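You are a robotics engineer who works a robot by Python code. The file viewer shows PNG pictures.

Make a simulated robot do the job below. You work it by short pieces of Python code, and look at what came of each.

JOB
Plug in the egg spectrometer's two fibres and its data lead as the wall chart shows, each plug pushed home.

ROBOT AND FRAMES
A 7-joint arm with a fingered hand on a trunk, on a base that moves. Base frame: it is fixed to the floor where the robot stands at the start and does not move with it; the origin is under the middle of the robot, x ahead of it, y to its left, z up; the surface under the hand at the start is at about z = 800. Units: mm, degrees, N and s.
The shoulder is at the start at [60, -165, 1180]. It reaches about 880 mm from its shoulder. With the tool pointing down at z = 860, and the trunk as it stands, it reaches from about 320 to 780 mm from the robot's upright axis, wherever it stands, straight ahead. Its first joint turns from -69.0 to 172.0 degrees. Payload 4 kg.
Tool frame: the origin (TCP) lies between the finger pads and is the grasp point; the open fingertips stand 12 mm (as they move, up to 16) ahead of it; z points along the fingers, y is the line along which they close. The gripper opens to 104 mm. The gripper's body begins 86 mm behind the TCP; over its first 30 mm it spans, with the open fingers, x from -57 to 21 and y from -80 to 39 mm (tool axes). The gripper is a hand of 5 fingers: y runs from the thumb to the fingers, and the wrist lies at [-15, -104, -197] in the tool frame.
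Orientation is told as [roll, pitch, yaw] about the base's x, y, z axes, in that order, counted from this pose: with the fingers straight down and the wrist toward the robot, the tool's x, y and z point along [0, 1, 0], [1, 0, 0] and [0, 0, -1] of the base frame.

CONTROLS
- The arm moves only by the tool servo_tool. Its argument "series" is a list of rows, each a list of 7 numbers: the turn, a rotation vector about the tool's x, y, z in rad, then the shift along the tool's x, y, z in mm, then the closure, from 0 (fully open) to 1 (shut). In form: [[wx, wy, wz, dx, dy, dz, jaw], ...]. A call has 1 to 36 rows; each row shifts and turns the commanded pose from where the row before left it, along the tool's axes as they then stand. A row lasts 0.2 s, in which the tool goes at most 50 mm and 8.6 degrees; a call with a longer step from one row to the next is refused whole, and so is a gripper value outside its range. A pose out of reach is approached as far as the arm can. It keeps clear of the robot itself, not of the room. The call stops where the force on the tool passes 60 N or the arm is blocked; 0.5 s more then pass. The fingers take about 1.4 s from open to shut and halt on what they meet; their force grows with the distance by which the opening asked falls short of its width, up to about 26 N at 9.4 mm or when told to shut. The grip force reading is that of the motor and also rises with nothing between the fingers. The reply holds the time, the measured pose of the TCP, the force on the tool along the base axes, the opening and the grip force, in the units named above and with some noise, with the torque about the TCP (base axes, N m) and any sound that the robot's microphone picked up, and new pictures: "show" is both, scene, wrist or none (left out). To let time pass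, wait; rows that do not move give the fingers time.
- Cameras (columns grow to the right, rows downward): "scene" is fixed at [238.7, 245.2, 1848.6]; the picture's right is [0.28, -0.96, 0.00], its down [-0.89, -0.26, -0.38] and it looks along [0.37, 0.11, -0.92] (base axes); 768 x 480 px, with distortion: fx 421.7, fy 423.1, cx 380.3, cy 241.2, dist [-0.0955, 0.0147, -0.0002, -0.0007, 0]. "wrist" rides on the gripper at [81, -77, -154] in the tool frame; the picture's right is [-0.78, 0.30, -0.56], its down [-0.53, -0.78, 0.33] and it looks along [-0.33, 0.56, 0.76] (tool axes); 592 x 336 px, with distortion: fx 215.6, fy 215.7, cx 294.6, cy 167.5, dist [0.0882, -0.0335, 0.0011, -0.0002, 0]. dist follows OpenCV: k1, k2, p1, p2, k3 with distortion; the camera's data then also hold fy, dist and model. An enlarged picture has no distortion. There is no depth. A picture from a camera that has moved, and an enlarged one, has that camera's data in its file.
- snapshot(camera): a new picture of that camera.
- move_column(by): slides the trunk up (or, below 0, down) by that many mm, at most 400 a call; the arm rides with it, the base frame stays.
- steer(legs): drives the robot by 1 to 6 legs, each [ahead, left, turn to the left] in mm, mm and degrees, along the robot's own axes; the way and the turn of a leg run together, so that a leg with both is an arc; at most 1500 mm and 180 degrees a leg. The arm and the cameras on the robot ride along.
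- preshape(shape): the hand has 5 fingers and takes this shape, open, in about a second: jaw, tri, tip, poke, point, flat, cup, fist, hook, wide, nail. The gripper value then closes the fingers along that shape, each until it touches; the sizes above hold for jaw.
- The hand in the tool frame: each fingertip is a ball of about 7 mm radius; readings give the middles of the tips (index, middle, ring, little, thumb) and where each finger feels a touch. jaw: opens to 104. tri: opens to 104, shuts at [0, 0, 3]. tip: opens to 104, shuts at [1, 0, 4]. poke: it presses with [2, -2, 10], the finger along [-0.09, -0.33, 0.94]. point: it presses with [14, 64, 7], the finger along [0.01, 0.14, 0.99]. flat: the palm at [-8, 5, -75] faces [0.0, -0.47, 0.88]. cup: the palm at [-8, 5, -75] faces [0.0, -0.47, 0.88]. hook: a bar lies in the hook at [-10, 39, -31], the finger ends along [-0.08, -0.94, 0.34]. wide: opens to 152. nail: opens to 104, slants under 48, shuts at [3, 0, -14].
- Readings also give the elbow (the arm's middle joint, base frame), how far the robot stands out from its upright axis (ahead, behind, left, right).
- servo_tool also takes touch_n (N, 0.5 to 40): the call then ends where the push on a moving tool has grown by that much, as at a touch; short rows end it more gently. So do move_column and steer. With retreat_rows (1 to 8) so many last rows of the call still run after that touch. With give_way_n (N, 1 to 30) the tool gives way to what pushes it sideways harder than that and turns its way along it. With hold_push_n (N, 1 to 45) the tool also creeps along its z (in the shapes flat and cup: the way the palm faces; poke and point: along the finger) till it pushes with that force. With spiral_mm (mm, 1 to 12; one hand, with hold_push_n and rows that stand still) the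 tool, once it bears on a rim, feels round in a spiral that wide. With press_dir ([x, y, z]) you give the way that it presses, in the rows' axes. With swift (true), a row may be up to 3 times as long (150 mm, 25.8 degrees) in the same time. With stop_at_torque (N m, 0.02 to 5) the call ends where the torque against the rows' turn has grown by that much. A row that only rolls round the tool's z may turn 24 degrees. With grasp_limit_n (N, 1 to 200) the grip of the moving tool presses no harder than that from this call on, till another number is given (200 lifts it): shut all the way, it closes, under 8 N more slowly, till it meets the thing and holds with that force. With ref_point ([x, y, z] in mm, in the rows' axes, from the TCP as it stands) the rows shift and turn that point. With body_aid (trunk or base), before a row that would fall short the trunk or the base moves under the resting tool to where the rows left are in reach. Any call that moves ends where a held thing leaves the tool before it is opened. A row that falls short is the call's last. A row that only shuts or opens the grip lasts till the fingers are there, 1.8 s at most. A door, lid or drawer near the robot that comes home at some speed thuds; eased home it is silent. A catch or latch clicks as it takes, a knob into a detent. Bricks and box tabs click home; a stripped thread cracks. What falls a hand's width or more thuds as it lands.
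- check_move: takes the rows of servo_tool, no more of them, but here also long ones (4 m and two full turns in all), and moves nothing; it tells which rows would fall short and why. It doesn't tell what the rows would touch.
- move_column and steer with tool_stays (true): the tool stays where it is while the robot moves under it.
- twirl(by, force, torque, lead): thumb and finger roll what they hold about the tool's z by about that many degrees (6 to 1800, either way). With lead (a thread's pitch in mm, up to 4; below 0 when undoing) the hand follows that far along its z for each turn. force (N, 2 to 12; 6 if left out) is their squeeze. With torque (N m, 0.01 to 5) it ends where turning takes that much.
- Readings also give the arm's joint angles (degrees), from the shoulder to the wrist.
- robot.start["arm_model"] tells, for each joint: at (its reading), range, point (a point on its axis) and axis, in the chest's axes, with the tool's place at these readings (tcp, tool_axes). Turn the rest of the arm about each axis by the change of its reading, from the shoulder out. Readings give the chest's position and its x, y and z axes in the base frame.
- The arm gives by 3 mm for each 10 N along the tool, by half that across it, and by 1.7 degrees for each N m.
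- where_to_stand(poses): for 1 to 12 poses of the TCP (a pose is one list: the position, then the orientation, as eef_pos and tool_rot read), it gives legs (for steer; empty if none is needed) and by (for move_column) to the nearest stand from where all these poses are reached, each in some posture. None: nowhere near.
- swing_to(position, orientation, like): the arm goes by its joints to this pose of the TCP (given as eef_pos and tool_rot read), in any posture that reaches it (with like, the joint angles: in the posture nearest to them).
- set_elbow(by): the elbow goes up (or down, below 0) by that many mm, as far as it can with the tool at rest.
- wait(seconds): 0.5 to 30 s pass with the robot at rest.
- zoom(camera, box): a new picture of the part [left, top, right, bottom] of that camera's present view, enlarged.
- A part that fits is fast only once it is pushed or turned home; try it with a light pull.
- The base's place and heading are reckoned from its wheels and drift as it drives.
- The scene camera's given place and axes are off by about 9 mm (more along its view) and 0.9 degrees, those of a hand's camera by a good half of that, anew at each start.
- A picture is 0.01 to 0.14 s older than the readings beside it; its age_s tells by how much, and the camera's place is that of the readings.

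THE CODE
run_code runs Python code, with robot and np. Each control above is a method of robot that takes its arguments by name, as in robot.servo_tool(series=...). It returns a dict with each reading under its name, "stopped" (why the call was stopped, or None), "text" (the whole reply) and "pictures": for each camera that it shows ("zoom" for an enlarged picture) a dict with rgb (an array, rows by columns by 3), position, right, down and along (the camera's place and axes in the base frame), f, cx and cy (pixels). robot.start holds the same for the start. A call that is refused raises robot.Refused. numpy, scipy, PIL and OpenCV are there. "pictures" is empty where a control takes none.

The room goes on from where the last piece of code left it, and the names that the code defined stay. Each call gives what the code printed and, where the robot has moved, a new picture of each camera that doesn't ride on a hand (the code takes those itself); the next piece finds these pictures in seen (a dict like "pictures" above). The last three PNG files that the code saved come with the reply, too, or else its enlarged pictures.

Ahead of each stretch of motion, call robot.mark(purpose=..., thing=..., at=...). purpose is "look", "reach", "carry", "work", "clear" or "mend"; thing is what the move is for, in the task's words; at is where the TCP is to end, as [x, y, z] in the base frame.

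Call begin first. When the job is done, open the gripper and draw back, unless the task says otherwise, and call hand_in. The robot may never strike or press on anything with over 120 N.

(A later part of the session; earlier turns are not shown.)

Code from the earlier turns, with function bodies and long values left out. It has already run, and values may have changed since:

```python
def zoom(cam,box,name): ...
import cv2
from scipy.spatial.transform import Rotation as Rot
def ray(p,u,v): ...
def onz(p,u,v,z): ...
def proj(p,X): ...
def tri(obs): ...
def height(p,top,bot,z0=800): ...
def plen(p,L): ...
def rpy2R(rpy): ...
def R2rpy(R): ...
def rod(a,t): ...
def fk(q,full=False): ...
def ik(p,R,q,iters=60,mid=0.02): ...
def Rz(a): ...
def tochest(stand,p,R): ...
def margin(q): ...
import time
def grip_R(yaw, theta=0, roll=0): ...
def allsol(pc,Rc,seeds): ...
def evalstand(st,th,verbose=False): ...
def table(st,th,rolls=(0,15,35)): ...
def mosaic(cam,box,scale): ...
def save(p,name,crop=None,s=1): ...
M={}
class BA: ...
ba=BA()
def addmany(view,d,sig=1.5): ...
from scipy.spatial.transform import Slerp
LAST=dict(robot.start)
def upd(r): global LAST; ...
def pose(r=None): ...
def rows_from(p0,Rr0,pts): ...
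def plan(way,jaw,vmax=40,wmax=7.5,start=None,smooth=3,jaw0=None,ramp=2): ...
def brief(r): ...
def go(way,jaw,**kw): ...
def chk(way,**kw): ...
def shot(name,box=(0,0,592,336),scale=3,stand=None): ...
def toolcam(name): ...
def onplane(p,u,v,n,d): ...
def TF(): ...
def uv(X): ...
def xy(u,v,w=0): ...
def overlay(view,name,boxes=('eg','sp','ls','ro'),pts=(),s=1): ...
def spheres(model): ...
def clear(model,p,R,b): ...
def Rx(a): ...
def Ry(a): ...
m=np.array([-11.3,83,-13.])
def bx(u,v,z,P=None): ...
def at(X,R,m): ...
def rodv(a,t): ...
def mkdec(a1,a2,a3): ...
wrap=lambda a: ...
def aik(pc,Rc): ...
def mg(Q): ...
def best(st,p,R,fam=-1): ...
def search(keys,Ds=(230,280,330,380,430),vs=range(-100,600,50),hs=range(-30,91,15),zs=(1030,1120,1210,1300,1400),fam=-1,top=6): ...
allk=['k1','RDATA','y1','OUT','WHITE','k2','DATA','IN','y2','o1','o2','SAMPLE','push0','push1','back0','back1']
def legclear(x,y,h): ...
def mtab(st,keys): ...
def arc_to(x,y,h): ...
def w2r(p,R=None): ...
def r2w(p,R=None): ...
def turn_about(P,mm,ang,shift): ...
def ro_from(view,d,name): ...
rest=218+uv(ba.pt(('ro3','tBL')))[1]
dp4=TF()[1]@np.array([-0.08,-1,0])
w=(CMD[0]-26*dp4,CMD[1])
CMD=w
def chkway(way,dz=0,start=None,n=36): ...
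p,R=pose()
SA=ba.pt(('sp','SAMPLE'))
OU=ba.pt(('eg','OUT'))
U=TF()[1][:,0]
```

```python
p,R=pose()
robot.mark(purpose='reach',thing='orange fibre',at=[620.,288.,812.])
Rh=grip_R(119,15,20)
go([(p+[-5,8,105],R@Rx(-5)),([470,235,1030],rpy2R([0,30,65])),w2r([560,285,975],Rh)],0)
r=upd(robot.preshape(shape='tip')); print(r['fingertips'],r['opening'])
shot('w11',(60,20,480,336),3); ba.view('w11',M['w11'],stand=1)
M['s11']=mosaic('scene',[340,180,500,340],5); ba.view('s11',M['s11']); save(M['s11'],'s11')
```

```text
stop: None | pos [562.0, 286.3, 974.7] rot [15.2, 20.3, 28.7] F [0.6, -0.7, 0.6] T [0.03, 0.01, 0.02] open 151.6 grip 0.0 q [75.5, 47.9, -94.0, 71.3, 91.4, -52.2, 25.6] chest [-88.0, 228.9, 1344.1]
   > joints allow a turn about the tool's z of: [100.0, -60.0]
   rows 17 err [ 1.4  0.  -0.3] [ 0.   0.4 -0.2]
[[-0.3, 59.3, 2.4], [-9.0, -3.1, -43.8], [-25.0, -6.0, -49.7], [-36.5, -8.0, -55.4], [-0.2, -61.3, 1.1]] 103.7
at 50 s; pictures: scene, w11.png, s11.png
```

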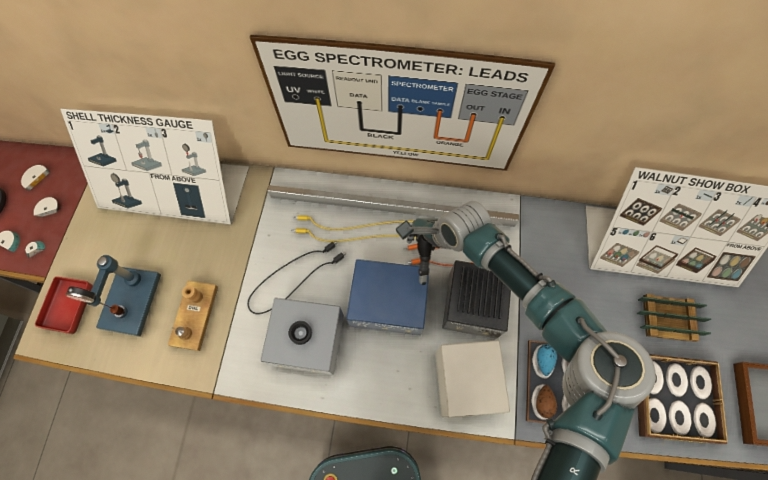

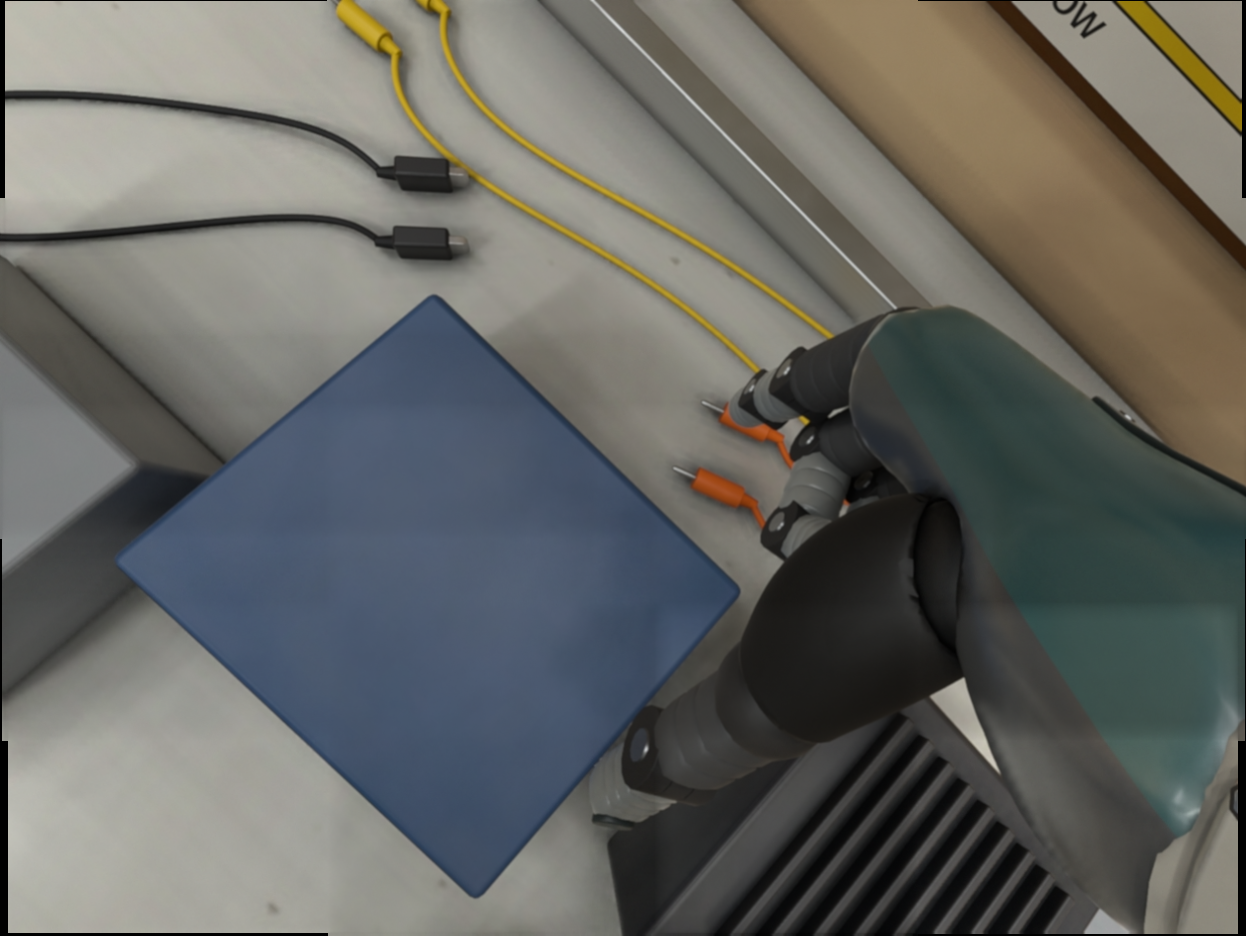

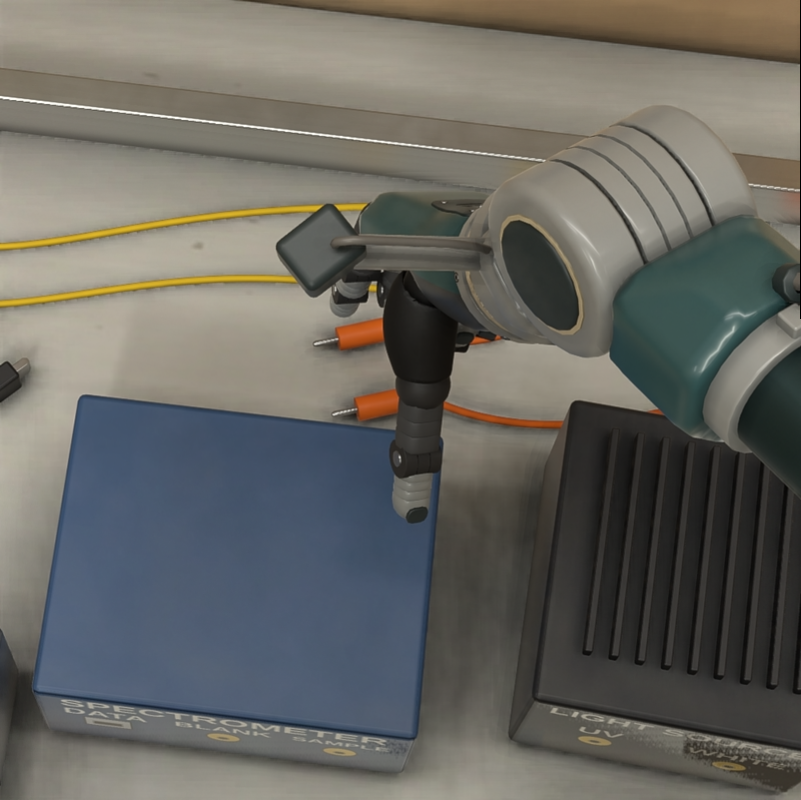

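```python
addmany('w11',{'sp tBL':(435,292),'sp tBR':(743,591),'sp tFL':(114,561),'sp tFR':(476,901),'eg tBR':(140,465)})
for k,a,b,c in [('o1t',(683,254),(702,403),(313,345)),('o2t',(697,311),(674,468),(332,415))]:
    ba.addpt('s0',k,*a,z=808.5); ba.add('w11',k,*b); ba.add('s11',k,*c)
ba.addpt('s0','o2b',772,295,z=808.5); ba.add('w11','o2b',757,503)
ba.addpt('s0','o1b',756,240,z=808.5); ba.add('w11','o1b',784,438)
for k,q in {'y2b':(398,53),'y1b':(446,13),'k1b':(377,172),'k2b':(376,241),'m2':(675,260)}.items(): ba.add('w11',k,*q)
ba.solve(); ba.show(('pose','dim','scene','wrist','zt','st','sock'))
for k in('o1t','o1b','o2t','o2b','y2b','k1b','k2b'): print(k,ba.pt(k),ba.sd['p_'+k])
tc=toolcam('w11')
for n,q,xx in [('mid DIP',(779,524),-3),('mid PIP',(809,441),-3),('idx DIP',(751,389),8),('idx PIP',(787,372),12),('th hub',(641,745),10),('ring PIP',(866,486),-20)]: print(n,onplane(tc,*q,[1,0,0],xx))
print(proj(tc,np.array(LAST['fingertips'])))
def TIP(op):
    h=op/2+7
    return [[((0.5,h,4),7),((2,h+5,-8),8),((6,h*0.45+32,-36),9),((12,38,-83),11)],[((-9,-3,-44),7),((-10,9,-33),8),((-10,36,-38),9),((-10,40,-86),11)],
    [((-25,-6,-50),7),((-26,5,-38),8),((-28,31,-41),9),((-30,36,-84),11)],[((-37,-8,-55),7),((-39,0,-45),8),((-43,20,-45),9),((-47,25,-78),11)],
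    [((0,-h,3),8),((0,-h-1,-20),11),((0,-h*0.45-14,-55),13),((0,-h*0.2-21,-75),20),((0,-29,-92),20)],
    [((5,30,-85),17),((5,-45,-118),17)],[((-42,22,-80),16),((-38,-45,-118),18)],[((-15,-58,-136),38),((-15,-104,-197),48)],[((81,-77,-154),22),((40,-90,-165),10)]]
def plug(t,b):
    T,Bq=ba.pt(t),ba.pt(b); a=T-Bq; a[2]=0; a/=np.linalg.norm(a); c=(T+Bq)/2; c[2]=ba.P['zt'][0]+6.5
    return c,a,np.degrees(np.arctan2(a[1],a[0])),np.linalg.norm(T-Bq)
c,a,yw,L=plug('o2t','o2b'); print(c,yw,L)
G=c-a*6
for th in(10,15,20,25,30):
    print(th,[(ro,[clear(TIP(28),G-grip_R(yw,th,ro)@[0,0,3.5],grip_R(yw,th,ro),b) for b in('sp','ls')]) for ro in(0,6,12)])
```

```text
rms 0.71 n 187
  res ('w0', ('ro', 'bFR')) [-9.1 -0.8]
scene [-13.44   4.72  -1.66   0.27  -0.81   0.24] +- [2.52 2.5  1.64 0.14 0.15 0.17]
wrist [ 0.58 -0.32 -1.99  0.07 -0.7   0.47] +- [0.59 0.6  0.74 0.11 0.1  0.13]
zt [803.26] +- [1.24]
pose_eg [345.38 494.64   9.08] +- [0.8  0.82 0.2 ]
dim_eg [156.29 148.05  85.83] +- [0.51 0.48 0.93]
pose_sp [493.51 328.47   9.17] +- [0.62 0.85 0.21]
dim_sp [177.51 147.81  85.35] +- [0.57 0.56 1.07]
pose_ls [545.64 120.72   5.56] +- [1.09 1.02 0.26]
dim_ls [138.22 147.7   95.35] +- [0.71 0.94 1.47]
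pose_ro [311.16 299.99  24.25] +- [0.44 0.53 0.19]
dim_ro [128.03 148.28 120.04] +- [0.39 0.43 1.06]
sock_OUT [41.04 36.97] +- [0.79 1.84]
sock_IN [-38.72  36.86] +- [0.7  1.53]
sock_UV [31.45 35.19] +- [0.62 2.14]
sock_WHITE [-33.06  34.75] +- [0.66 2.15]
sock_DATA [56.56 34.67] +- [0.51 2.04]
sock_BLANK [ 0.56 35.18] +- [0.53 2.71]
sock_SAMPLE [-56.25  35.17] +- [0.47 1.98]
sock_RDATA [-0.2  35.26] +- [1.25 6.08]
st1 [-0.57 -1.27  0.12] +- [0.48 0.6  0.11]
pose_ro2 [341.2  182.4   27.61] +- [0.68 0.7  0.26]
pose_ro3 [350.69 142.98  20.54] +- [0.7  0.68 0.25]
pose_ro4 [356.09  98.73  19.87] +- [0.78 0.71 0.25]
o1t [638.5 330.5 815.5] [ 5.2  1.6 14.2]
o1b [671.3 286.2 796.6] [ 5.8  1.5 14.4]
o2t [605.9 311.1 806.8] [2.4 1.3 7.4]
o2b [634.9 266.1 795.7] [3.  1.5 8.6]
y2b [621.6 590.  807.9] [1.7 1.8 2.3]
k1b [572.3 531.7 813.5] [1.4 1.7 2.3]
k2b [550.2 499.6 812.5] [1.2 1.5 2.4]
mid DIP [ -3.    4.9 -27.6]
mid PIP [ -3.   30.9 -31.3]
idx DIP [ 8.  54.1 -9.2]
idx PIP [ 12.   43.8 -34.6]
th hub [ 10.  -55.4 -18. ]
ring PIP [-20.   23.9 -38. ]
[[752.5 404.8]
 [834.4 548.7]
 [898.6 586.6]
 [950.5 613. ]
 [628.2 785.9]]
[620.4 288.6 809.8] 122.81349610953599 54.72292013499689
10 [(0, [(9.3, 4), (10.1, 6)]), (6, [(17.3, 4), (19.8, 6)]), (12, [(20.7, 4), (29.7, 7)])]
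15 [(0, [(12.7, 4), (4.0, 6)]), (6, [(19.9, 4), (13.6, 7)]), (12, [(20.7, 4), (22.1, 7)])]
20 [(0, [(16.8, 4), (-0.7, 7)]), (6, [(20.4, 4), (6.4, 7)]), (12, [(20.7, 4), (15.4, 7)])]
25 [(0, [(20.2, 4), (-6.7, 7)]), (6, [(20.4, 4), (0.8, 7)]), (12, [(20.8, 4), (9.9, 7)])]
30 [(0, [(20.3, 4), (-12.8, 7)]), (6, [(20.4, 4), (-3.8, 7)]), (12, [(20.8, 4), (6.0, 7)])]
at 50 s; pictures: none, as the robot has not moved
```

```python
ba.extra.append(lambda P,c:[(P['p_'+k][2]-P['zt'][0]-6.5)/0.7 for k in('o1t','o1b','o2t','o2b','y1t','y1b','y2t','y2b')])
ba.solve()
for t_,b_ in(('o2t','o2b'),('o1t','o1b'),('y1t','y1b'),('y2t','y2b')): print(plug(t_,b_))
def best(st,p,R,fam=-1):
    Q=aik(*tochest(st,p,R)); Q=Q[(Q[:,5]*fam>=0)&(Q[:,2]<-55)&(Q[:,2]>-122)&(Q[:,0]>45)]
    if not len(Q): return -9,None
    i=mg(Q).argmax(); return mg(Q)[i],Q[i]
U=TF()[1][:,0]; SK={k:ba.pt((b,k)) for b,k in[('sp','SAMPLE'),('sp','DATA'),('eg','OUT'),('eg','IN'),('ls','WHITE')]}; SK['RDATA']=xy(-203,-125,35)
VAR={}
VAR['o2']=[([620,289,812],grip_R(119,12,3))]; VAR['o1']=[([656,309,812],grip_R(119,th,0)) for th in(12,25)]
VAR['y1']=[([654,620,812],grip_R(105,12,0))]; VAR['y2']=[([616,611,812],grip_R(105,12,0))]
for k,pp in (('k1',[590,519,812]),('k2',[568,487,812])): VAR[k]=[(pp,grip_R(-35,th,0)) for th in(12,25)]
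VAR['SAMPLE']=[(SK['SAMPLE']-45*U,grip_R(9,12,14))]
for k in('OUT','IN','WHITE'): VAR[k]=[(SK[k]-45*U,grip_R(9,12,ro)) for ro in(20,40)]
for k in('DATA','RDATA'): VAR[k]=[(SK[k]-45*U,grip_R(9,th,0)) for th in(12,25)]
VAR['back0']=[at(xy(-90,-365,35),rpy2R([0,0,-70])@Rx(58),m)]; VAR['back1']=[at(xy(-130,-195,35),rpy2R([0,0,-81])@Rx(58),m)]
zs=(1050,1140,1230,1320,1410); keys=list(VAR)
GR=[];t=time.time()
for D in(240,270,310,360):
    for v in range(-100,551,50):
        for h in range(-40,71,15):
            X=xy(-207-D,v); lc=legclear(X[0],X[1],h)
            if lc<25: continue
            GR.append(((X[0],X[1],h),D,dict(zip(keys,mtab((X[0],X[1],h),keys)))))
print(time.time()-t,len(GR))
def rank(ks,top=5):
    o=sorted(GR,key=lambda g:-min(g[2][k].max() for k in ks)); print(ks)
    for g in o[:top]: print('  ',np.round(g[0]),g[1],' '.join(f"{k}:{g[2][k].max():.0f}@{zs[g[2][k].argmax()]}" for k in ks))
rank(keys); rank(['o2','o1','SAMPLE','OUT']); rank(['o2','o1','SAMPLE','OUT','y1','y2','IN','WHITE','back0','back1']); rank(['k1','k2','DATA','RDATA']); rank(['k1','k2','DATA','back0','back1','y1','y2','IN','WHITE']);rank(['DATA','RDATA'])
```

```text
rms 0.73 n 187
  res ('w0', ('ro', 'bFR')) [-9.2 -0.8]
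(array([617.9, 289.2, 809.2]), array([-0.5,  0.9,  0. ]), np.float64(120.0036450739955), np.float64(50.865853868451175))
(array([653.6, 308.9, 809.2]), array([-0.5,  0.9,  0. ]), np.float64(119.89693554738989), np.float64(51.12735654571029))
(array([653. , 622.7, 809.2]), array([-0.2,  1. ,  0. ]), np.float64(103.9932848712917), np.float64(49.31387965980687))
(array([614.9, 613.5, 809.2]), array([-0.3,  1. ,  0. ]), np.float64(104.70669793824894), np.float64(49.4698854145603))
10.90078067779541 395
['o2', 'o1', 'y1', 'y2', 'k1', 'k2', 'SAMPLE', 'OUT', 'IN', 'WHITE', 'DATA', 'RDATA', 'back0', 'back1']
   [-104.  575.    5.] 270 o2:36@1050 o1:16@1050 y1:41@1050 y2:48@1050 k1:7@1050 k2:13@1140 SAMPLE:35@1230 OUT:9@1230 IN:7@1230 WHITE:63@1320 DATA:17@1320 RDATA:3@1230 back0:32@1230 back1:55@1320
   [-136.  519.   20.] 310 o2:46@1050 o1:32@1050 y1:49@1050 y2:60@1050 k1:8@1050 k2:11@1140 SAMPLE:24@1230 OUT:16@1320 IN:10@1410 WHITE:53@1230 DATA:8@1230 RDATA:1@1320 back0:31@1320 back1:41@1230
   [-48. 230.  65.] 270 o2:43@1230 o1:42@1140 y1:63@1140 y2:68@1230 k1:5@1140 k2:11@1230 SAMPLE:20@1320 OUT:41@1410 IN:37@1410 WHITE:6@1140 DATA:27@1410 RDATA:14@1320 back0:0@1230 back1:0@1230
   [-59. 481.   5.] 240 o2:62@1140 o1:58@1050 y1:35@1050 y2:41@1050 k1:0@1050 k2:3@1140 SAMPLE:20@1230 OUT:20@1320 IN:12@1320 WHITE:62@1320 DATA:7@1230 RDATA:1@1320 back0:47@1320 back1:48@1410
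   [-19. 234. -40.] 240 o2:-9@1050 o1:-9@1050 y1:-9@1050 y2:-9@1050 k1:-9@1050 k2:-9@1050 SAMPLE:5@1320 OUT:-9@1050 IN:-9@1050 WHITE:36@1050 DATA:-9@1050 RDATA:-9@1050 back0:39@1140 back1:29@1320
['o2', 'o1', 'SAMPLE', 'OUT']
   [-19. 234.  50.] 240 o2:49@1230 o1:56@1230 SAMPLE:25@1410 OUT:42@1410
   [-35. 333.  50.] 240 o2:49@1230 o1:49@1140 SAMPLE:25@1410 OUT:32@1410
   [-27. 284.  50.] 240 o2:46@1320 o1:51@1320 SAMPLE:24@1410 OUT:37@1410
   [-177.  462.   50.] 360 o2:40@1050 o1:37@1050 SAMPLE:23@1140 OUT:27@1410
   [-88. 223.  65.] 310 o2:48@1230 o1:47@1140 SAMPLE:23@1410 OUT:41@1410
['o2', 'o1', 'SAMPLE', 'OUT', 'y1', 'y2', 'IN', 'WHITE', 'back0', 'back1']
   [-169.  413.   50.] 360 o2:45@1050 o1:46@1050 SAMPLE:20@1140 OUT:33@1410 y1:53@1050 y2:62@1050 IN:26@1410 WHITE:33@1230 back0:27@1230 back1:24@1320
   [-177.  462.   35.] 360 o2:44@1050 o1:30@1050 SAMPLE:26@1140 OUT:23@1410 y1:40@1050 y2:58@1050 IN:19@1410 WHITE:46@1230 back0:35@1230 back1:38@1320
   [-136.  519.   35.] 310 o2:52@1050 o1:44@1050 SAMPLE:21@1230 OUT:27@1410 y1:63@1050 y2:70@1140 IN:19@1410 WHITE:40@1230 back0:31@1140 back1:30@1320
   [-169.  413.   35.] 360 o2:53@1050 o1:41@1050 SAMPLE:18@1140 OUT:25@1410 y1:35@1050 y2:55@1050 IN:23@1410 WHITE:46@1230 back0:40@1230 back1:42@1320
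   [-161.  363.   50.] 360 o2:52@1050 o1:52@1050 SAMPLE:17@1140 OUT:33@1410 y1:48@1050 y2:61@1050 IN:32@1410 WHITE:34@1230 back0:26@1230 back1:32@1320
['k1', 'k2', 'DATA', 'RDATA']
   [-144.  822.   20.] 270 k1:22@1140 k2:25@1140 DATA:35@1140 RDATA:26@1230
   [-123.  876.    5.] 240 k1:22@1140 k2:23@1230 DATA:47@1230 RDATA:38@1230
   [-184.  815.   20.] 310 k1:22@1050 k2:21@1140 DATA:41@1140 RDATA:30@1230
   [-152.  871.   20.] 270 k1:21@1140 k2:25@1230 DATA:42@1140 RDATA:27@1230
   [-123.  876.   20.] 240 k1:26@1140 k2:26@1140 DATA:37@1140 RDATA:20@1230
['k1', 'k2', 'DATA', 'back0', 'back1', 'y1', 'y2', 'IN', 'WHITE']
   [-43. 382.  50.] 240 k1:13@1230 k2:19@1230 DATA:24@1410 back0:14@1230 back1:11@1230 y1:69@1230 y2:69@1320 IN:27@1410 WHITE:23@1230
   [-112.  624.    5.] 270 k1:13@1140 k2:16@1140 DATA:19@1320 back0:16@1140 back1:50@1320 y1:46@1050 y2:53@1050 IN:11@1320 WHITE:62@1230
   [-51. 432.  35.] 240 k1:10@1140 k2:14@1230 DATA:22@1410 back0:27@1230 back1:26@1320 y1:66@1230 y2:64@1230 IN:28@1410 WHITE:32@1230
   [-144.  569.   35.] 310 k1:10@1140 k2:10@1230 DATA:14@1410 back0:25@1140 back1:28@1230 y1:64@1050 y2:70@1140 IN:10@1320 WHITE:42@1230
   [-80. 427.  50.] 270 k1:10@1140 k2:14@1230 DATA:21@1320 back0:18@1230 back1:13@1230 y1:68@1230 y2:65@1320 IN:26@1410 WHITE:24@1230
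['DATA', 'RDATA']
   [-152.  871.  -25.] 270 DATA:56@1320 RDATA:65@1320
   [-192.  865.  -25.] 310 DATA:55@1230 RDATA:65@1320
   [-241.  857.  -10.] 360 DATA:54@1230 RDATA:59@1230
   [-123.  876.  -25.] 240 DATA:54@1320 RDATA:60@1320
   [-192.  865.  -10.] 310 DATA:55@1320 RDATA:53@1230
at 50 s; pictures: none, as the robot has not moved
```

```python
def best(st,p,R,fam=-1):
    Q=aik(*tochest(st,p,R)); Q=Q[(Q[:,5]*fam>=0)&(Q[:,2]<-35)&(Q[:,2]>-122)&(Q[:,0]>35)&(Q[:,6]>-90)]
    if not len(Q): return -9,None
    i=mg(Q).argmax(); return mg(Q)[i],Q[i]
GR=[];t=time.time()
for D in(240,270,310,360,410):
    for v in range(-100,651,50):
        for h in range(-40,71,15):
            X=xy(-207-D,v); lc=legclear(X[0],X[1],h)
            if lc<25: continue
            GR.append(((X[0],X[1],h),D,dict(zip(keys,mtab((X[0],X[1],h),keys)))))
rank(keys,3); rank(['o2','o1','SAMPLE','OUT']); rank(['o1','OUT']); rank(['y1','y2','IN','WHITE','back0','back1']); rank(['o1','OUT','y1','y2','IN','WHITE','back0','back1']); rank(['k1','k2','DATA','RDATA']); rank(['k1','k2','DATA','back0','back1','y1','y2','IN','WHITE']);rank(['OUT'])
st=(-88,230,25.5)
for k in('o2','SAMPLE'):
    for z in zs: print(k,z,best((*st,z),*VAR[k][0]))
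```

```text
['o2', 'o1', 'y1', 'y2', 'k1', 'k2', 'SAMPLE', 'OUT', 'IN', 'WHITE', 'DATA', 'RDATA', 'back0', 'back1']
   [-83. 629.   5.] 240 o2:35@1050 o1:17@1050 y1:52@1050 y2:58@1050 k1:14@1230 k2:13@1230 SAMPLE:35@1320 OUT:2@1230 IN:10@1320 WHITE:63@1230 DATA:21@1320 RDATA:5@1230 back0:24@1230 back1:47@1320
   [-19. 234. -40.] 240 o2:-9@1050 o1:-9@1050 y1:-9@1050 y2:-9@1050 k1:-9@1050 k2:-9@1050 SAMPLE:7@1320 OUT:-9@1050 IN:-9@1050 WHITE:36@1050 DATA:-9@1050 RDATA:-9@1050 back0:39@1140 back1:29@1320
   [-19. 234. -25.] 240 o2:9@1050 o1:-9@1050 y1:-9@1050 y2:-9@1050 k1:-9@1050 k2:-9@1050 SAMPLE:16@1410 OUT:-9@1050 IN:-9@1050 WHITE:44@1320 DATA:-9@1050 RDATA:-9@1050 back0:50@1410 back1:42@1410
['o2', 'o1', 'SAMPLE', 'OUT']
   [-88. 476. -10.] 270 o2:37@1050 o1:12@1050 SAMPLE:36@1410 OUT:5@1230
   [-187.  207.   35.] 410 o2:47@1050 o1:29@1050 SAMPLE:12@1320 OUT:2@1320
   [-83. 629.   5.] 240 o2:35@1050 o1:17@1050 SAMPLE:35@1320 OUT:2@1230
   [-43. 382. -25.] 240 o2:21@1050 o1:10@1050 SAMPLE:32@1410 OUT:1@1320
   [-80. 427. -10.] 270 o2:41@1050 o1:29@1050 SAMPLE:32@1410 OUT:0@1230
['o1', 'OUT']
   [-88. 476. -10.] 270 o1:12@1050 OUT:5@1230
   [-187.  207.   35.] 410 o1:29@1050 OUT:2@1320
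   [-83. 629.   5.] 240 o1:17@1050 OUT:2@1230
   [-43. 382. -25.] 240 o1:10@1050 OUT:1@1320
   [-80. 427. -10.] 270 o1:29@1050 OUT:0@1230
['y1', 'y2', 'IN', 'WHITE', 'back0', 'back1']
   [-112.  624.    5.] 270 y1:46@1050 y2:53@1050 IN:14@1320 WHITE:62@1230 back0:16@1140 back1:50@1320
   [-144.  569.    5.] 310 y1:22@1050 y2:41@1050 IN:13@1230 WHITE:58@1230 back0:27@1230 back1:57@1410
   [-136.  519.    5.] 310 y1:17@1050 y2:35@1050 IN:10@1230 WHITE:64@1320 back0:36@1320 back1:62@1410
   [-83. 629.   5.] 240 y1:52@1050 y2:58@1050 IN:10@1320 WHITE:63@1230 back0:24@1230 back1:47@1320
   [-104.  575.  -10.] 270 y1:9@1050 y2:24@1050 IN:20@1320 WHITE:54@1230 back0:28@1230 back1:57@1410
['o1', 'OUT', 'y1', 'y2', 'IN', 'WHITE', 'back0', 'back1']
   [-83. 629.   5.] 240 o1:17@1050 OUT:2@1230 y1:52@1050 y2:58@1050 IN:10@1320 WHITE:63@1230 back0:24@1230 back1:47@1320
   [-19. 234. -40.] 240 o1:-9@1050 OUT:-9@1050 y1:-9@1050 y2:-9@1050 IN:-9@1050 WHITE:36@1050 back0:39@1140 back1:29@1320
   [-19. 234. -25.] 240 o1:-9@1050 OUT:-9@1050 y1:-9@1050 y2:-9@1050 IN:-9@1050 WHITE:44@1320 back0:50@1410 back1:42@1410
   [-19. 234. -10.] 240 o1:27@1050 OUT:-9@1050 y1:-9@1050 y2:-9@1050 IN:-9@1050 WHITE:42@1320 back0:56@1410 back1:34@1410
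   [-19. 234.   5.] 240 o1:51@1050 OUT:-9@1050 y1:-9@1050 y2:-9@1050 IN:-9@1050 WHITE:28@1320 back0:48@1410 back1:22@1410
['k1', 'k2', 'DATA', 'RDATA']
   [-139.  975.   20.] 240 k1:30@1140 k2:30@1140 DATA:48@1230 RDATA:27@1140
   [-131.  925.    5.] 240 k1:26@1050 k2:27@1140 DATA:53@1230 RDATA:43@1230
   [-160.  921.   20.] 270 k1:25@1050 k2:27@1140 DATA:45@1230 RDATA:27@1230
   [-144.  822.   20.] 270 k1:24@1230 k2:25@1140 DATA:35@1140 RDATA:26@1230
   [-123.  876.    5.] 240 k1:22@1140 k2:23@1230 DATA:47@1230 RDATA:38@1230
['k1', 'k2', 'DATA', 'back0', 'back1', 'y1', 'y2', 'IN', 'WHITE']
   [-112.  624.    5.] 270 k1:13@1140 k2:16@1140 DATA:22@1320 back0:16@1140 back1:50@1320 y1:46@1050 y2:53@1050 IN:14@1320 WHITE:62@1230
   [-83. 629.   5.] 240 k1:14@1230 k2:13@1230 DATA:21@1320 back0:24@1230 back1:47@1320 y1:52@1050 y2:58@1050 IN:10@1320 WHITE:63@1230
   [-104.  575.    5.] 270 k1:7@1050 k2:13@1140 DATA:17@1320 back0:32@1230 back1:55@1320 y1:41@1050 y2:48@1050 IN:7@1230 WHITE:63@1320
   [-193.  561.   35.] 360 k1:12@1050 k2:8@1050 DATA:13@1050 back0:16@1140 back1:35@1230 y1:43@1050 y2:60@1050 IN:7@1230 WHITE:49@1230
   [-112.  624.   20.] 270 k1:10@1230 k2:11@1230 DATA:15@1140 back0:16@1140 back1:40@1230 y1:64@1050 y2:69@1140 IN:6@1230 WHITE:53@1230
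['OUT']
   [-257.  956.    5.] 360 OUT:70@1320
   [-160.  921.  -10.] 270 OUT:69@1410
   [-139.  975.  -10.] 240 OUT:67@1410
   [-200.  914.  -10.] 310 OUT:67@1410
   [-131.  925.  -25.] 240 OUT:67@1410
o2 1050 (np.float64(62.029567988985264), array([ 80.5,  53.5, -82.7,  78.1,  81.4, -53. ,  26.3]))
o2 1140 (np.float64(68.73274687527925), array([ 67.5,  50.5, -76.7,  73.7,  75.7, -46.3,  24.1]))
o2 1230 (np.float64(62.12182155763284), array([ 61.5,  45.5, -80.5,  64.1,  77.5, -35.8,  19.4]))
o2 1320 (np.float64(45.21265488738523), array([ 54.3,  36.3, -79.1,  47.2,  86.3, -27.9,   4.6]))
o2 1410 (-9, None)
SAMPLE 1050 (-9, None)
SAMPLE 1140 (-9, None)
SAMPLE 1230 (np.float64(1.4192836514807254), array([  41.9,   44.1,  -65.6,  114.6,   40.4, -113.3,  170.6]))
SAMPLE 1320 (np.float64(2.3278015704320296), array([  36. ,   40.9,  -69.8,  103.6,   32.4, -102. ,  169.7]))
SAMPLE 1410 (-9, None)
at 50 s; pictures: none, as the robot has not moved
```

```python
rank(['o2','o1','SAMPLE'],8)
zs2=(1100,1150,1200,1250,1300,1350,1400)
for st in [(-70,480,5),(-90,500,10),(-100,520,15),(-60,450,0),(-83,600,5)]:
    print(st,round(legclear(*st)),'  '.join(k+':'+'/'.join('%d'%v if v>0 else '-' for v in [best((*st,z),*VAR[k][0])[0] for z in zs2]) for k in('o2','o1','SAMPLE')))
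for st in [(-170,720,0),(-150,780,10),(-144,822,20),(-180,760,15),(-200,700,5),(-140,800,5)]:
    print(st,round(legclear(*st)),'  '.join(k+':'+'/'.join('%d'%v if v>0 else '-' for v in [max(best((*st,z),*vv)[0] for vv in VAR[k]) for z in zs2]) for k in('OUT','k1','k2','DATA','y1','IN')))
```

```text
['o2', 'o1', 'SAMPLE']
   [-96. 526.   5.] 270 o2:48@1050 o1:36@1050 SAMPLE:30@1320
   [-75. 580.   5.] 240 o2:50@1050 o1:39@1050 SAMPLE:30@1320
   [-80. 427. -10.] 270 o2:41@1050 o1:29@1050 SAMPLE:32@1410
   [-72. 378. -10.] 270 o2:39@1050 o1:31@1050 SAMPLE:28@1410
   [-144.  569.   35.] 310 o2:41@1050 o1:28@1050 SAMPLE:29@1230
   [-104.  575.   35.] 270 o2:40@1050 o1:48@1050 SAMPLE:27@1230
   [-64. 328. -10.] 270 o2:36@1050 o1:28@1050 SAMPLE:26@1410
   [-177.  462.   35.] 360 o2:44@1050 o1:30@1050 SAMPLE:26@1140
(-70, 480, 5) 38 o2:61/57/51/42/29/-/-  o1:51/46/39/27/-/-/-  SAMPLE:15/17/21/23/22/20/16
(-90, 500, 10) 64 o2:56/52/45/36/17/-/-  o1:46/40/32/12/-/-/-  SAMPLE:17/19/23/23/22/19/18
(-100, 520, 15) 75 o2:54/50/43/33/-/-/-  o1:44/38/29/-/-/-/-  SAMPLE:17/20/23/23/20/16/15
(-60, 450, 0) 23 o2:62/58/52/44/31/-/-  o1:52/47/40/28/-/-/-  SAMPLE:15/16/16/20/23/23/20
(-83, 600, 5) 36 o2:38/32/21/-/-/-/-  o1:23/-/-/-/-/-/-  SAMPLE:23/26/29/34/32/31/27
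(-170, 720, 0) 117 OUT:11/13/17/22/27/28/25  k1:-/-/-/-/-/-/-  k2:-/-/-/-/-/-/-  DATA:28/29/32/32/34/38/39  y1:-/-/-/-/-/-/-  IN:19/21/25/30/36/41/42
(-150, 780, 10) 76 OUT:9/11/15/20/26/23/16  k1:17/18/-/-/-/-/-  k2:19/16/21/-/-/-/-  DATA:28/32/37/35/33/29/28  y1:30/21/-/-/-/-/-  IN:20/22/26/31/29/13/37
(-144, 822, 20) 60 OUT:11/14/17/23/29/-/-  k1:20/19/20/12/-/-/-  k2:20/25/24/24/-/-/-  DATA:32/35/37/30/23/17/15  y1:42/36/26/-/-/-/-  IN:18/23/29/35/41/31/31
(-180, 760, 15) 97 OUT:10/12/16/21/22/19/12  k1:-/-/-/-/-/-/-  k2:16/20/-/-/-/-/-  DATA:27/32/36/34/32/28/24  y1:10/-/-/-/-/-/-  IN:21/23/27/32/37/42/40
(-200, 700, 5) 144 OUT:13/15/19/24/26/25/22  k1:-/-/-/-/-/-/-  k2:-/-/-/-/-/-/-  DATA:27/29/31/32/35/38/38  y1:-/-/-/-/-/-/-  IN:13/23/26/31/37/40/38
(-140, 800, 5) 76 OUT:11/13/17/14/28/30/24  k1:19/13/-/-/-/-/-  k2:15/17/23/-/-/-/-  DATA:30/34/39/40/39/36/32  y1:25/11/-/-/-/-/-  IN:23/25/28/33/25/46/49
at 50 s; pictures: none, as the robot has not moved
```

```python
r=upd(robot.move_column(by=-135,tool_stays=True)); brief(r)
leg=arc_to(-85,505,10); print(leg)
r=upd(robot.steer(legs=[leg],tool_stays=True)); brief(r); print(r['robot x, y, heading'],r['elbow'])
shot('w12',(60,20,480,336),3)
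```

```text
stop: None | pos [562.0, 286.0, 974.8] rot [15.1, 20.2, 28.7] F [0.0, 0.3, -0.1] T [0.03, 0.04, -0.02] open 100.6 grip 0.2 q [89.8, 51.9, -92.9, 78.3, 94.9, -66.0, 29.4] chest [-88.9, 229.5, 1205.5]
[90.71961852878529, 257.74466904006294, -15.5]
stop: None | pos [560.9, 294.0, 972.9] rot [14.7, 20.3, 28.9] F [0.5, -0.3, -0.7] T [-0.01, 0.0, 0.02] open 100.6 grip 0.0 q [86.7, 56.1, -87.7, 67.1, 102.8, -73.1, -2.6] chest [-82.4, 502.8, 1206.1]
[-81.8, 503.5, 10.3] [253.7, 124.1, 1195.6]
at 59 s; pictures: scene, w12.png
```

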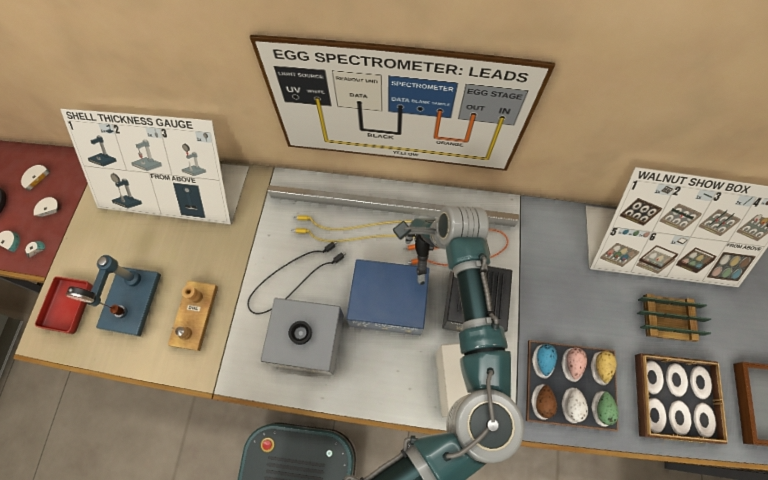

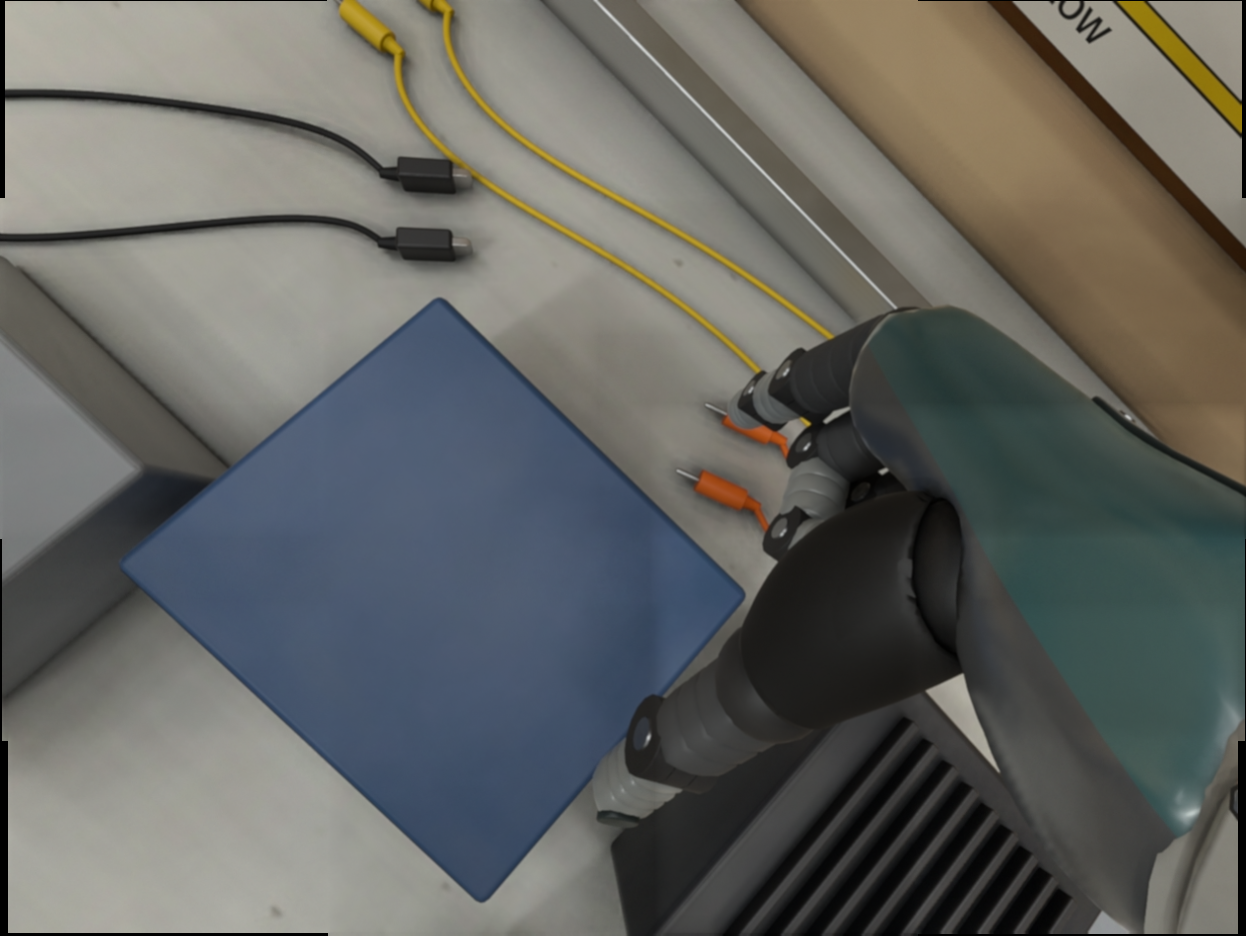

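```python
def transfer(a,b,h=18,srch=25):
    A=cv2.cvtColor(M[a]['rgb'],cv2.COLOR_RGB2GRAY); Bq=cv2.cvtColor(M[b]['rgb'],cv2.COLOR_RGB2GRAY); n=0
    for o in [o for o in ba.obs if o[0]==a]:
        u,v=int(round(o[2])),int(round(o[3]))
        if min(u,v)<h+srch or u>A.shape[1]-h-srch or v>A.shape[0]-h-srch: continue
        c=cv2.matchTemplate(Bq[v-h-srch:v+h+srch+1,u-h-srch:u+h+srch+1],A[v-h:v+h+1,u-h:u+h+1],cv2.TM_CCOEFF_NORMED); j,i=np.unravel_index(c.argmax(),c.shape)
        if c[j,i]>0.85 and 0<i<2*srch and 0<j<2*srch:
            sub=lambda l,m_,r:0.5*(l-r)/(l-2*m_+r)
            ba.add(b,o[1],o[2]+i-srch+sub(*c[j,i-1:i+2]),o[3]+j-srch+sub(*c[j-1:j+2,i]),o[4]); n+=1
    print('transferred',n)
ba.view('w12',M['w12'],stand=2); transfer('w11','w12'); ba.solve(); ba.show(('st','zt')); STAND=2
def jaw(op): return float(1-op/104)
c,a,yw,L=plug('o2t','o2b'); print(c,yw,L)
# c is the middle of tip..boot end (51 long); the body's front face is 12.5 ahead of it
PIN=np.array([0.5,0,3.5])
G=c+a*(12.5-16); Rg=grip_R(yw,12,3)
pre=(G+[0,0,30]-Rg@PIN,Rg)
wayw=[(pre[0]+[-2,0,75],grip_R(yw,12,8)),pre]; way=[w2r(*w) for w in wayw]
rows,pts=plan(way,jaw(32),vmax=30,jaw0=0.03)
for pp,RR,j in pts: print(pp,round(104*(1-j)),[clear(TIP(104*(1-j)),*r2w(pp,RR),b) for b in('sp','ls','table')])
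chk(way)
```

```text
transferred 12
rms 0.76 n 199
  res ('w0', ('ro', 'bFR')) [-9.2 -0.7]
  res ('w12', ('sp', 'tBR')) [5.2 4.1]
zt [802.69] +- [1.16]
st1 [-0.54 -1.18  0.14] +- [0.48 0.6  0.11]
st2 [-1.41 -4.98 -0.22] +- [0.88 1.01 0.18]
[618.1 289.  809.2] 120.12406653291441 51.28138132587786
[567.1 293.7 967.1] 92 [(61.2, 0), (101.7, 3), (136.6, 0)]
[579.4 293.  955.6] 84 [(60.1, 0), (93.6, 4), (128.5, 0)]
[597.3 292.  937.7] 75 [(48.1, 4), (78.9, 4), (114.6, 0)]
[612.  291.2 917.2] 66 [(24.2, 4), (67.9, 4), (97.3, 0)]
[619.4 290.9 893.1] 58 [(1.7, 4), (58.3, 3), (75.5, 0)]
[621.4 290.8 867.8] 49 [(5.3, 4), (48.0, 3), (51.8, 0)]
[621.9 290.8 851. ] 41 [(9.3, 4), (43.6, 6), (35.8, 0)]
[622.1 290.8 842.5] 32 [(13.4, 4), (35.6, 6), (27.8, 0)]
6 rows: every row is in reach
fingertips at the last pose, as now bent (base frame): [[673.0, 319.0, 839.0], [631.0, 272.0, 888.0], [637.0, 256.0, 893.0], [643.0, 245.0, 897.0], [571.0, 259.0, 846.0]]
at 59 s; pictures: scene
```

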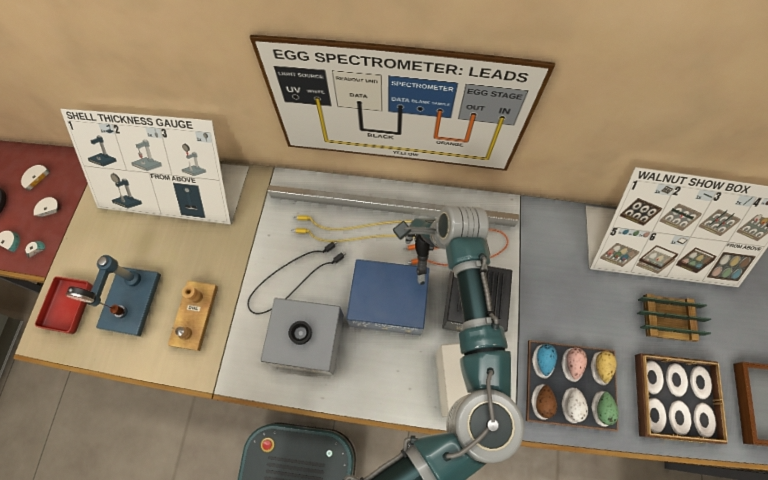

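```python
robot.mark(purpose='reach',thing='orange fibre',at=[float(v) for v in w2r(G)])
go(way,jaw(32),vmax=23); print(LAST['fingertips'])
shot('w13',(210,110,400,290),5); ba.view('w13',M['w13'],stand=2)
def plugpts(c,a):  # c: middle of the body's front face
    return dict(tip=c+13*a,front=c,rear=c-28*a,boot=c-38*a)
def drawplug(im,p,f,a,col=(0,255,0),parts=((13,0,2,2),(0,-28,6.5,6.5),(-28,-38,3.5,2.5))):
    e1=np.cross(a,[0,0,1.] if abs(a[2])<0.9 else [1.,0,0]); e1/=np.linalg.norm(e1); e2=np.cross(a,e1); t=np.linspace(0,2*np.pi,40)
    for s0,s1,r0,r1 in parts:
        X=np.vstack([f+a*s+r*(np.outer(np.cos(t),e1)+np.outer(np.sin(t),e2)) for s,r in((s0,r0),(s1,r1))])
        hull=cv2.convexHull((proj(p,X)*16).astype(np.int32)); cv2.polylines(im,[hull],True,col,1,cv2.LINE_AA,4)
p=ba.camd('w13'); im=p['rgb'].copy(); drawplug(im,p,c+12.5*a,a); save(im,'o13')
```

```text
stop: None | pos [624.7, 288.7, 842.8] rot [11.8, 2.8, 30.5] F [-0.5, 0.2, -0.7] T [-0.01, 0.0, -0.01] open 34.4 grip 0.1 q [68.0, 50.4, -80.4, 53.1, 109.2, -47.7, -26.3] chest [-79.9, 503.0, 1207.8]
   > joints allow a turn about the tool's z of: [120.0, -20.0]
   rows 9 err [ 2.6 -2.1  0.3] [-0.1 -0.3  0.2]
[[1.1, 21.7, 3.8], [-8.4, -4.3, -47.4], [-24.9, -6.7, -56.0], [-35.9, -7.2, -62.5], [0.0, -23.9, 2.3]]
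at 62 s; pictures: scene, w13.png, o13.png
```

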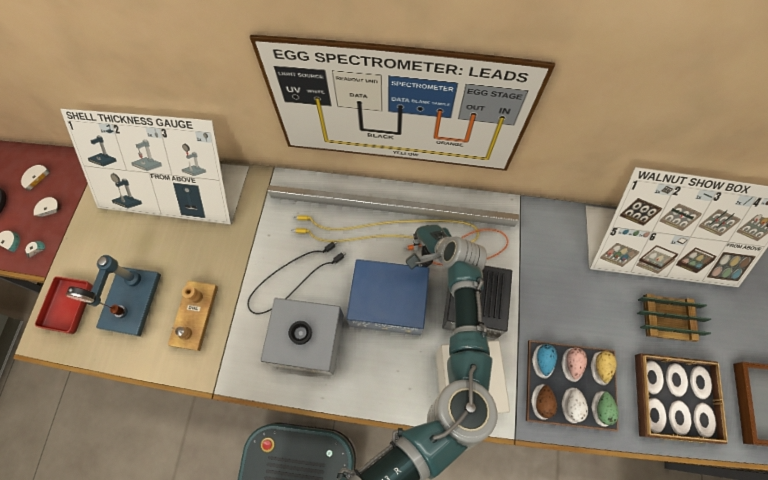

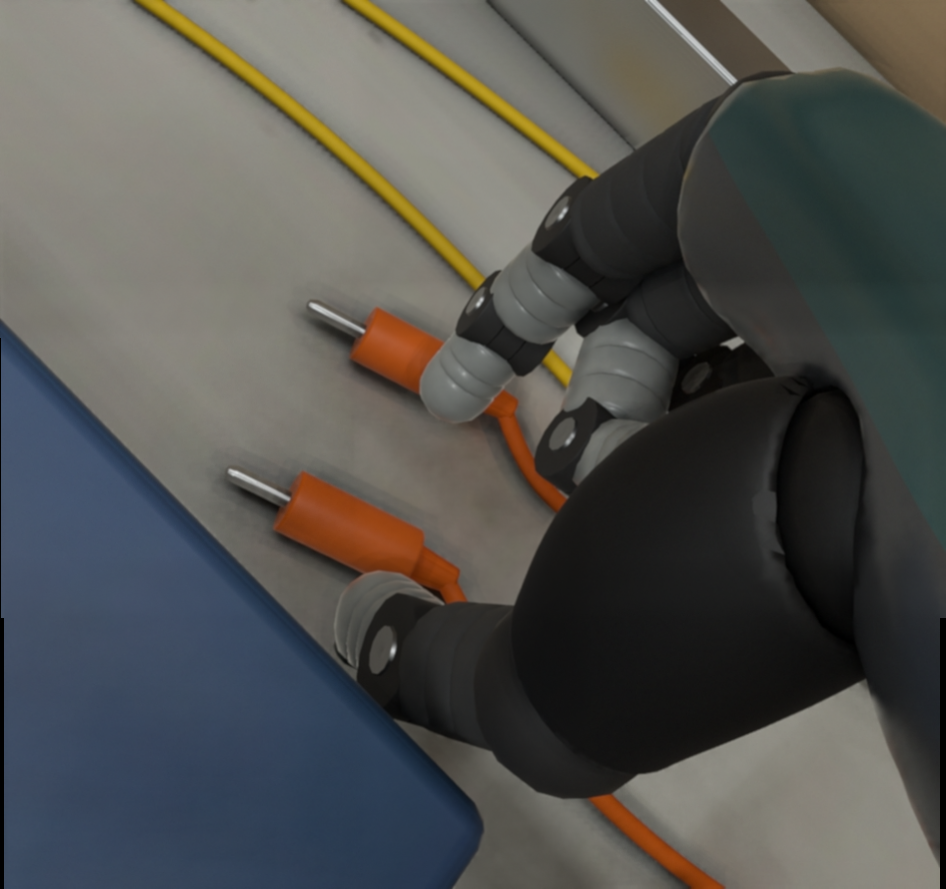

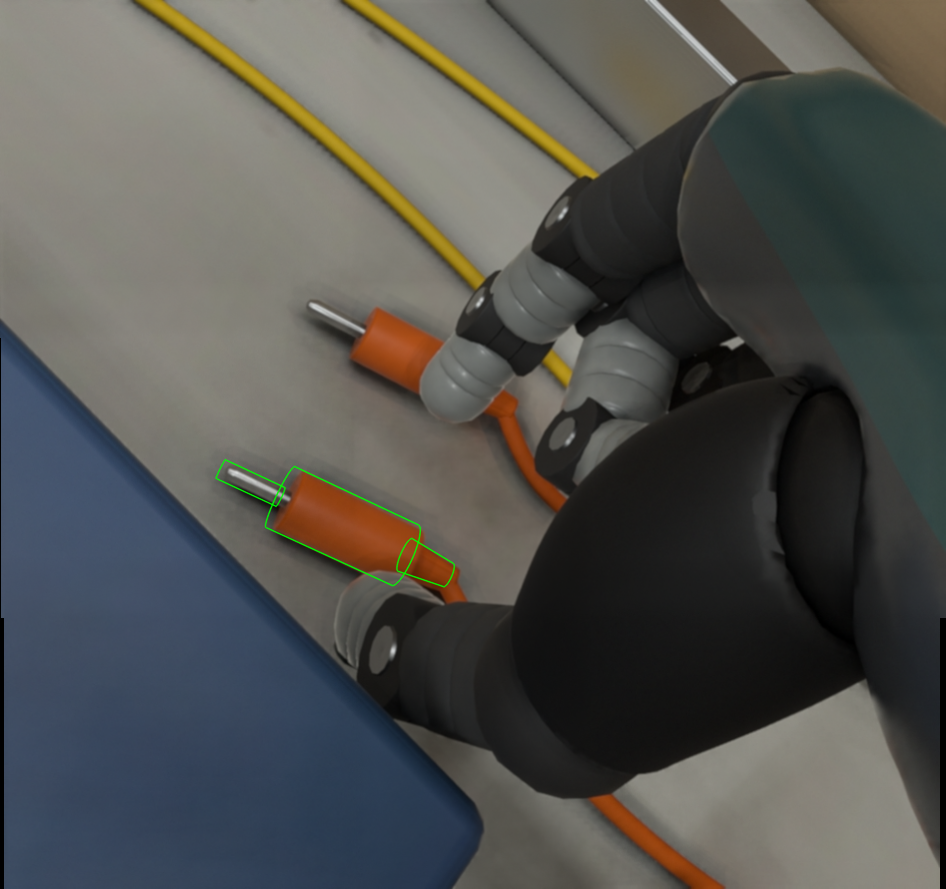

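```python
for k,q in {'o2t':(226,470),'o2b':(456,578),'o1t':(307,303),'o1b':(514,408)}.items(): ba.add('w13',k,*q,2)
ba.add('w13',('sp','tBR'),489,822,4)
ba.solve(); ba.show(('st','zt','wrist'))
print('index tip',proj(toolcam('w13'),np.array(LAST['fingertips'][0])))
c,a,yw,L=plug('o2t','o2b'); print(c,yw,L)
G=c+a*(12.5-16); Rg=grip_R(yw,12,3)
P1=w2r(G+[0,0,6]-Rg@PIN,Rg)
go([P1],jaw(26),vmax=14,ramp=1)
p,R=pose(); e=P1[0]-p
rows=[[0,0,0,*map(float,R.T@np.array([e[0],e[1],-1.5])),jaw(26)]]+[[0,0,0,*map(float,R.T@np.array([0,0,-1.0])),jaw(26)] for _ in range(8)]
r=upd(robot.servo_tool(series=rows,touch_n=2.0)); brief(r); print(r['fingertips'])
p,R=pose(); print('tips z',(np.array(r['fingertips'])@R.T+p)[[0,4]], 'G',w2r(G))
shot('w14',(210,130,370,280),6); ba.view('w14',M['w14'],stand=2)
pp=ba.camd('w14'); im=pp['rgb'].copy(); drawplug(im,pp,c+12.5*a,a); save(im,'o14')
```

```text
rms 0.76 n 204
  res ('w0', ('ro', 'bFR')) [-9.2 -0.8]
  res ('w12', ('sp', 'tBR')) [6.  5.1]
wrist [ 0.51 -0.16 -2.09  0.05 -0.65  0.52] +- [0.57 0.57 0.71 0.1  0.09 0.13]
zt [803.33] +- [1.08]
st1 [-0.62 -1.41  0.11] +- [0.48 0.58 0.11]
st2 [-1.79 -4.61 -0.22] +- [0.77 1.   0.17]
index tip [443.  363.7]
[618.  288.3 809.8] 119.93768386430978 51.422643142615875
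stop: None | pos [620.5, 290.0, 820.6] rot [12.4, 2.9, 29.7] F [-0.1, -0.3, -0.4] T [0.04, -0.01, -0.04] open 23.4 grip 0.1 q [65.2, 49.5, -79.3, 51.6, 110.1, -46.0, -27.9] chest [-80.0, 503.0, 1207.8]
   > joints allow a turn about the tool's z of: [120.0, -20.0]
   rows 3 err [-1.8  0.2  1.5] [ 0.4  0.1 -0.5]
stop: stopped in row 9: the force on the tool changed by as much as was asked; the commanded pose now lies on the row's line, as far along as the tool got | pos [623.1, 291.5, 814.0] rot [12.4, 2.9, 29.8] F [-0.5, 1.3, 0.5] T [0.05, -0.01, 0.03] open 26.6 grip 0.0 q [64.4, 48.2, -78.6, 49.4, 110.5, -46.0, -29.4] chest [-80.1, 503.1, 1207.8]
   > touch: [[-5.7, 20.9, 11.0], -, -, -, -]
   > joints allow a turn about the tool's z of: [120.0, -20.0]
   > stopped in row 9: the force on the tool changed by as much as was asked; the commanded pose now lies on the row's line, as far along as the tool got
[[-0.4, 19.7, 3.2], [-8.4, -4.3, -47.4], [-25.0, -6.7, -55.0], [-35.9, -7.2, -62.5], [0.1, -20.8, 3.5]]
tips z [[639.9 301.5 809.8]
 [604.5 281.8 811.7]] G [621.5 290.8 809.8]
at 65 s; pictures: scene, w14.png, o14.png
```

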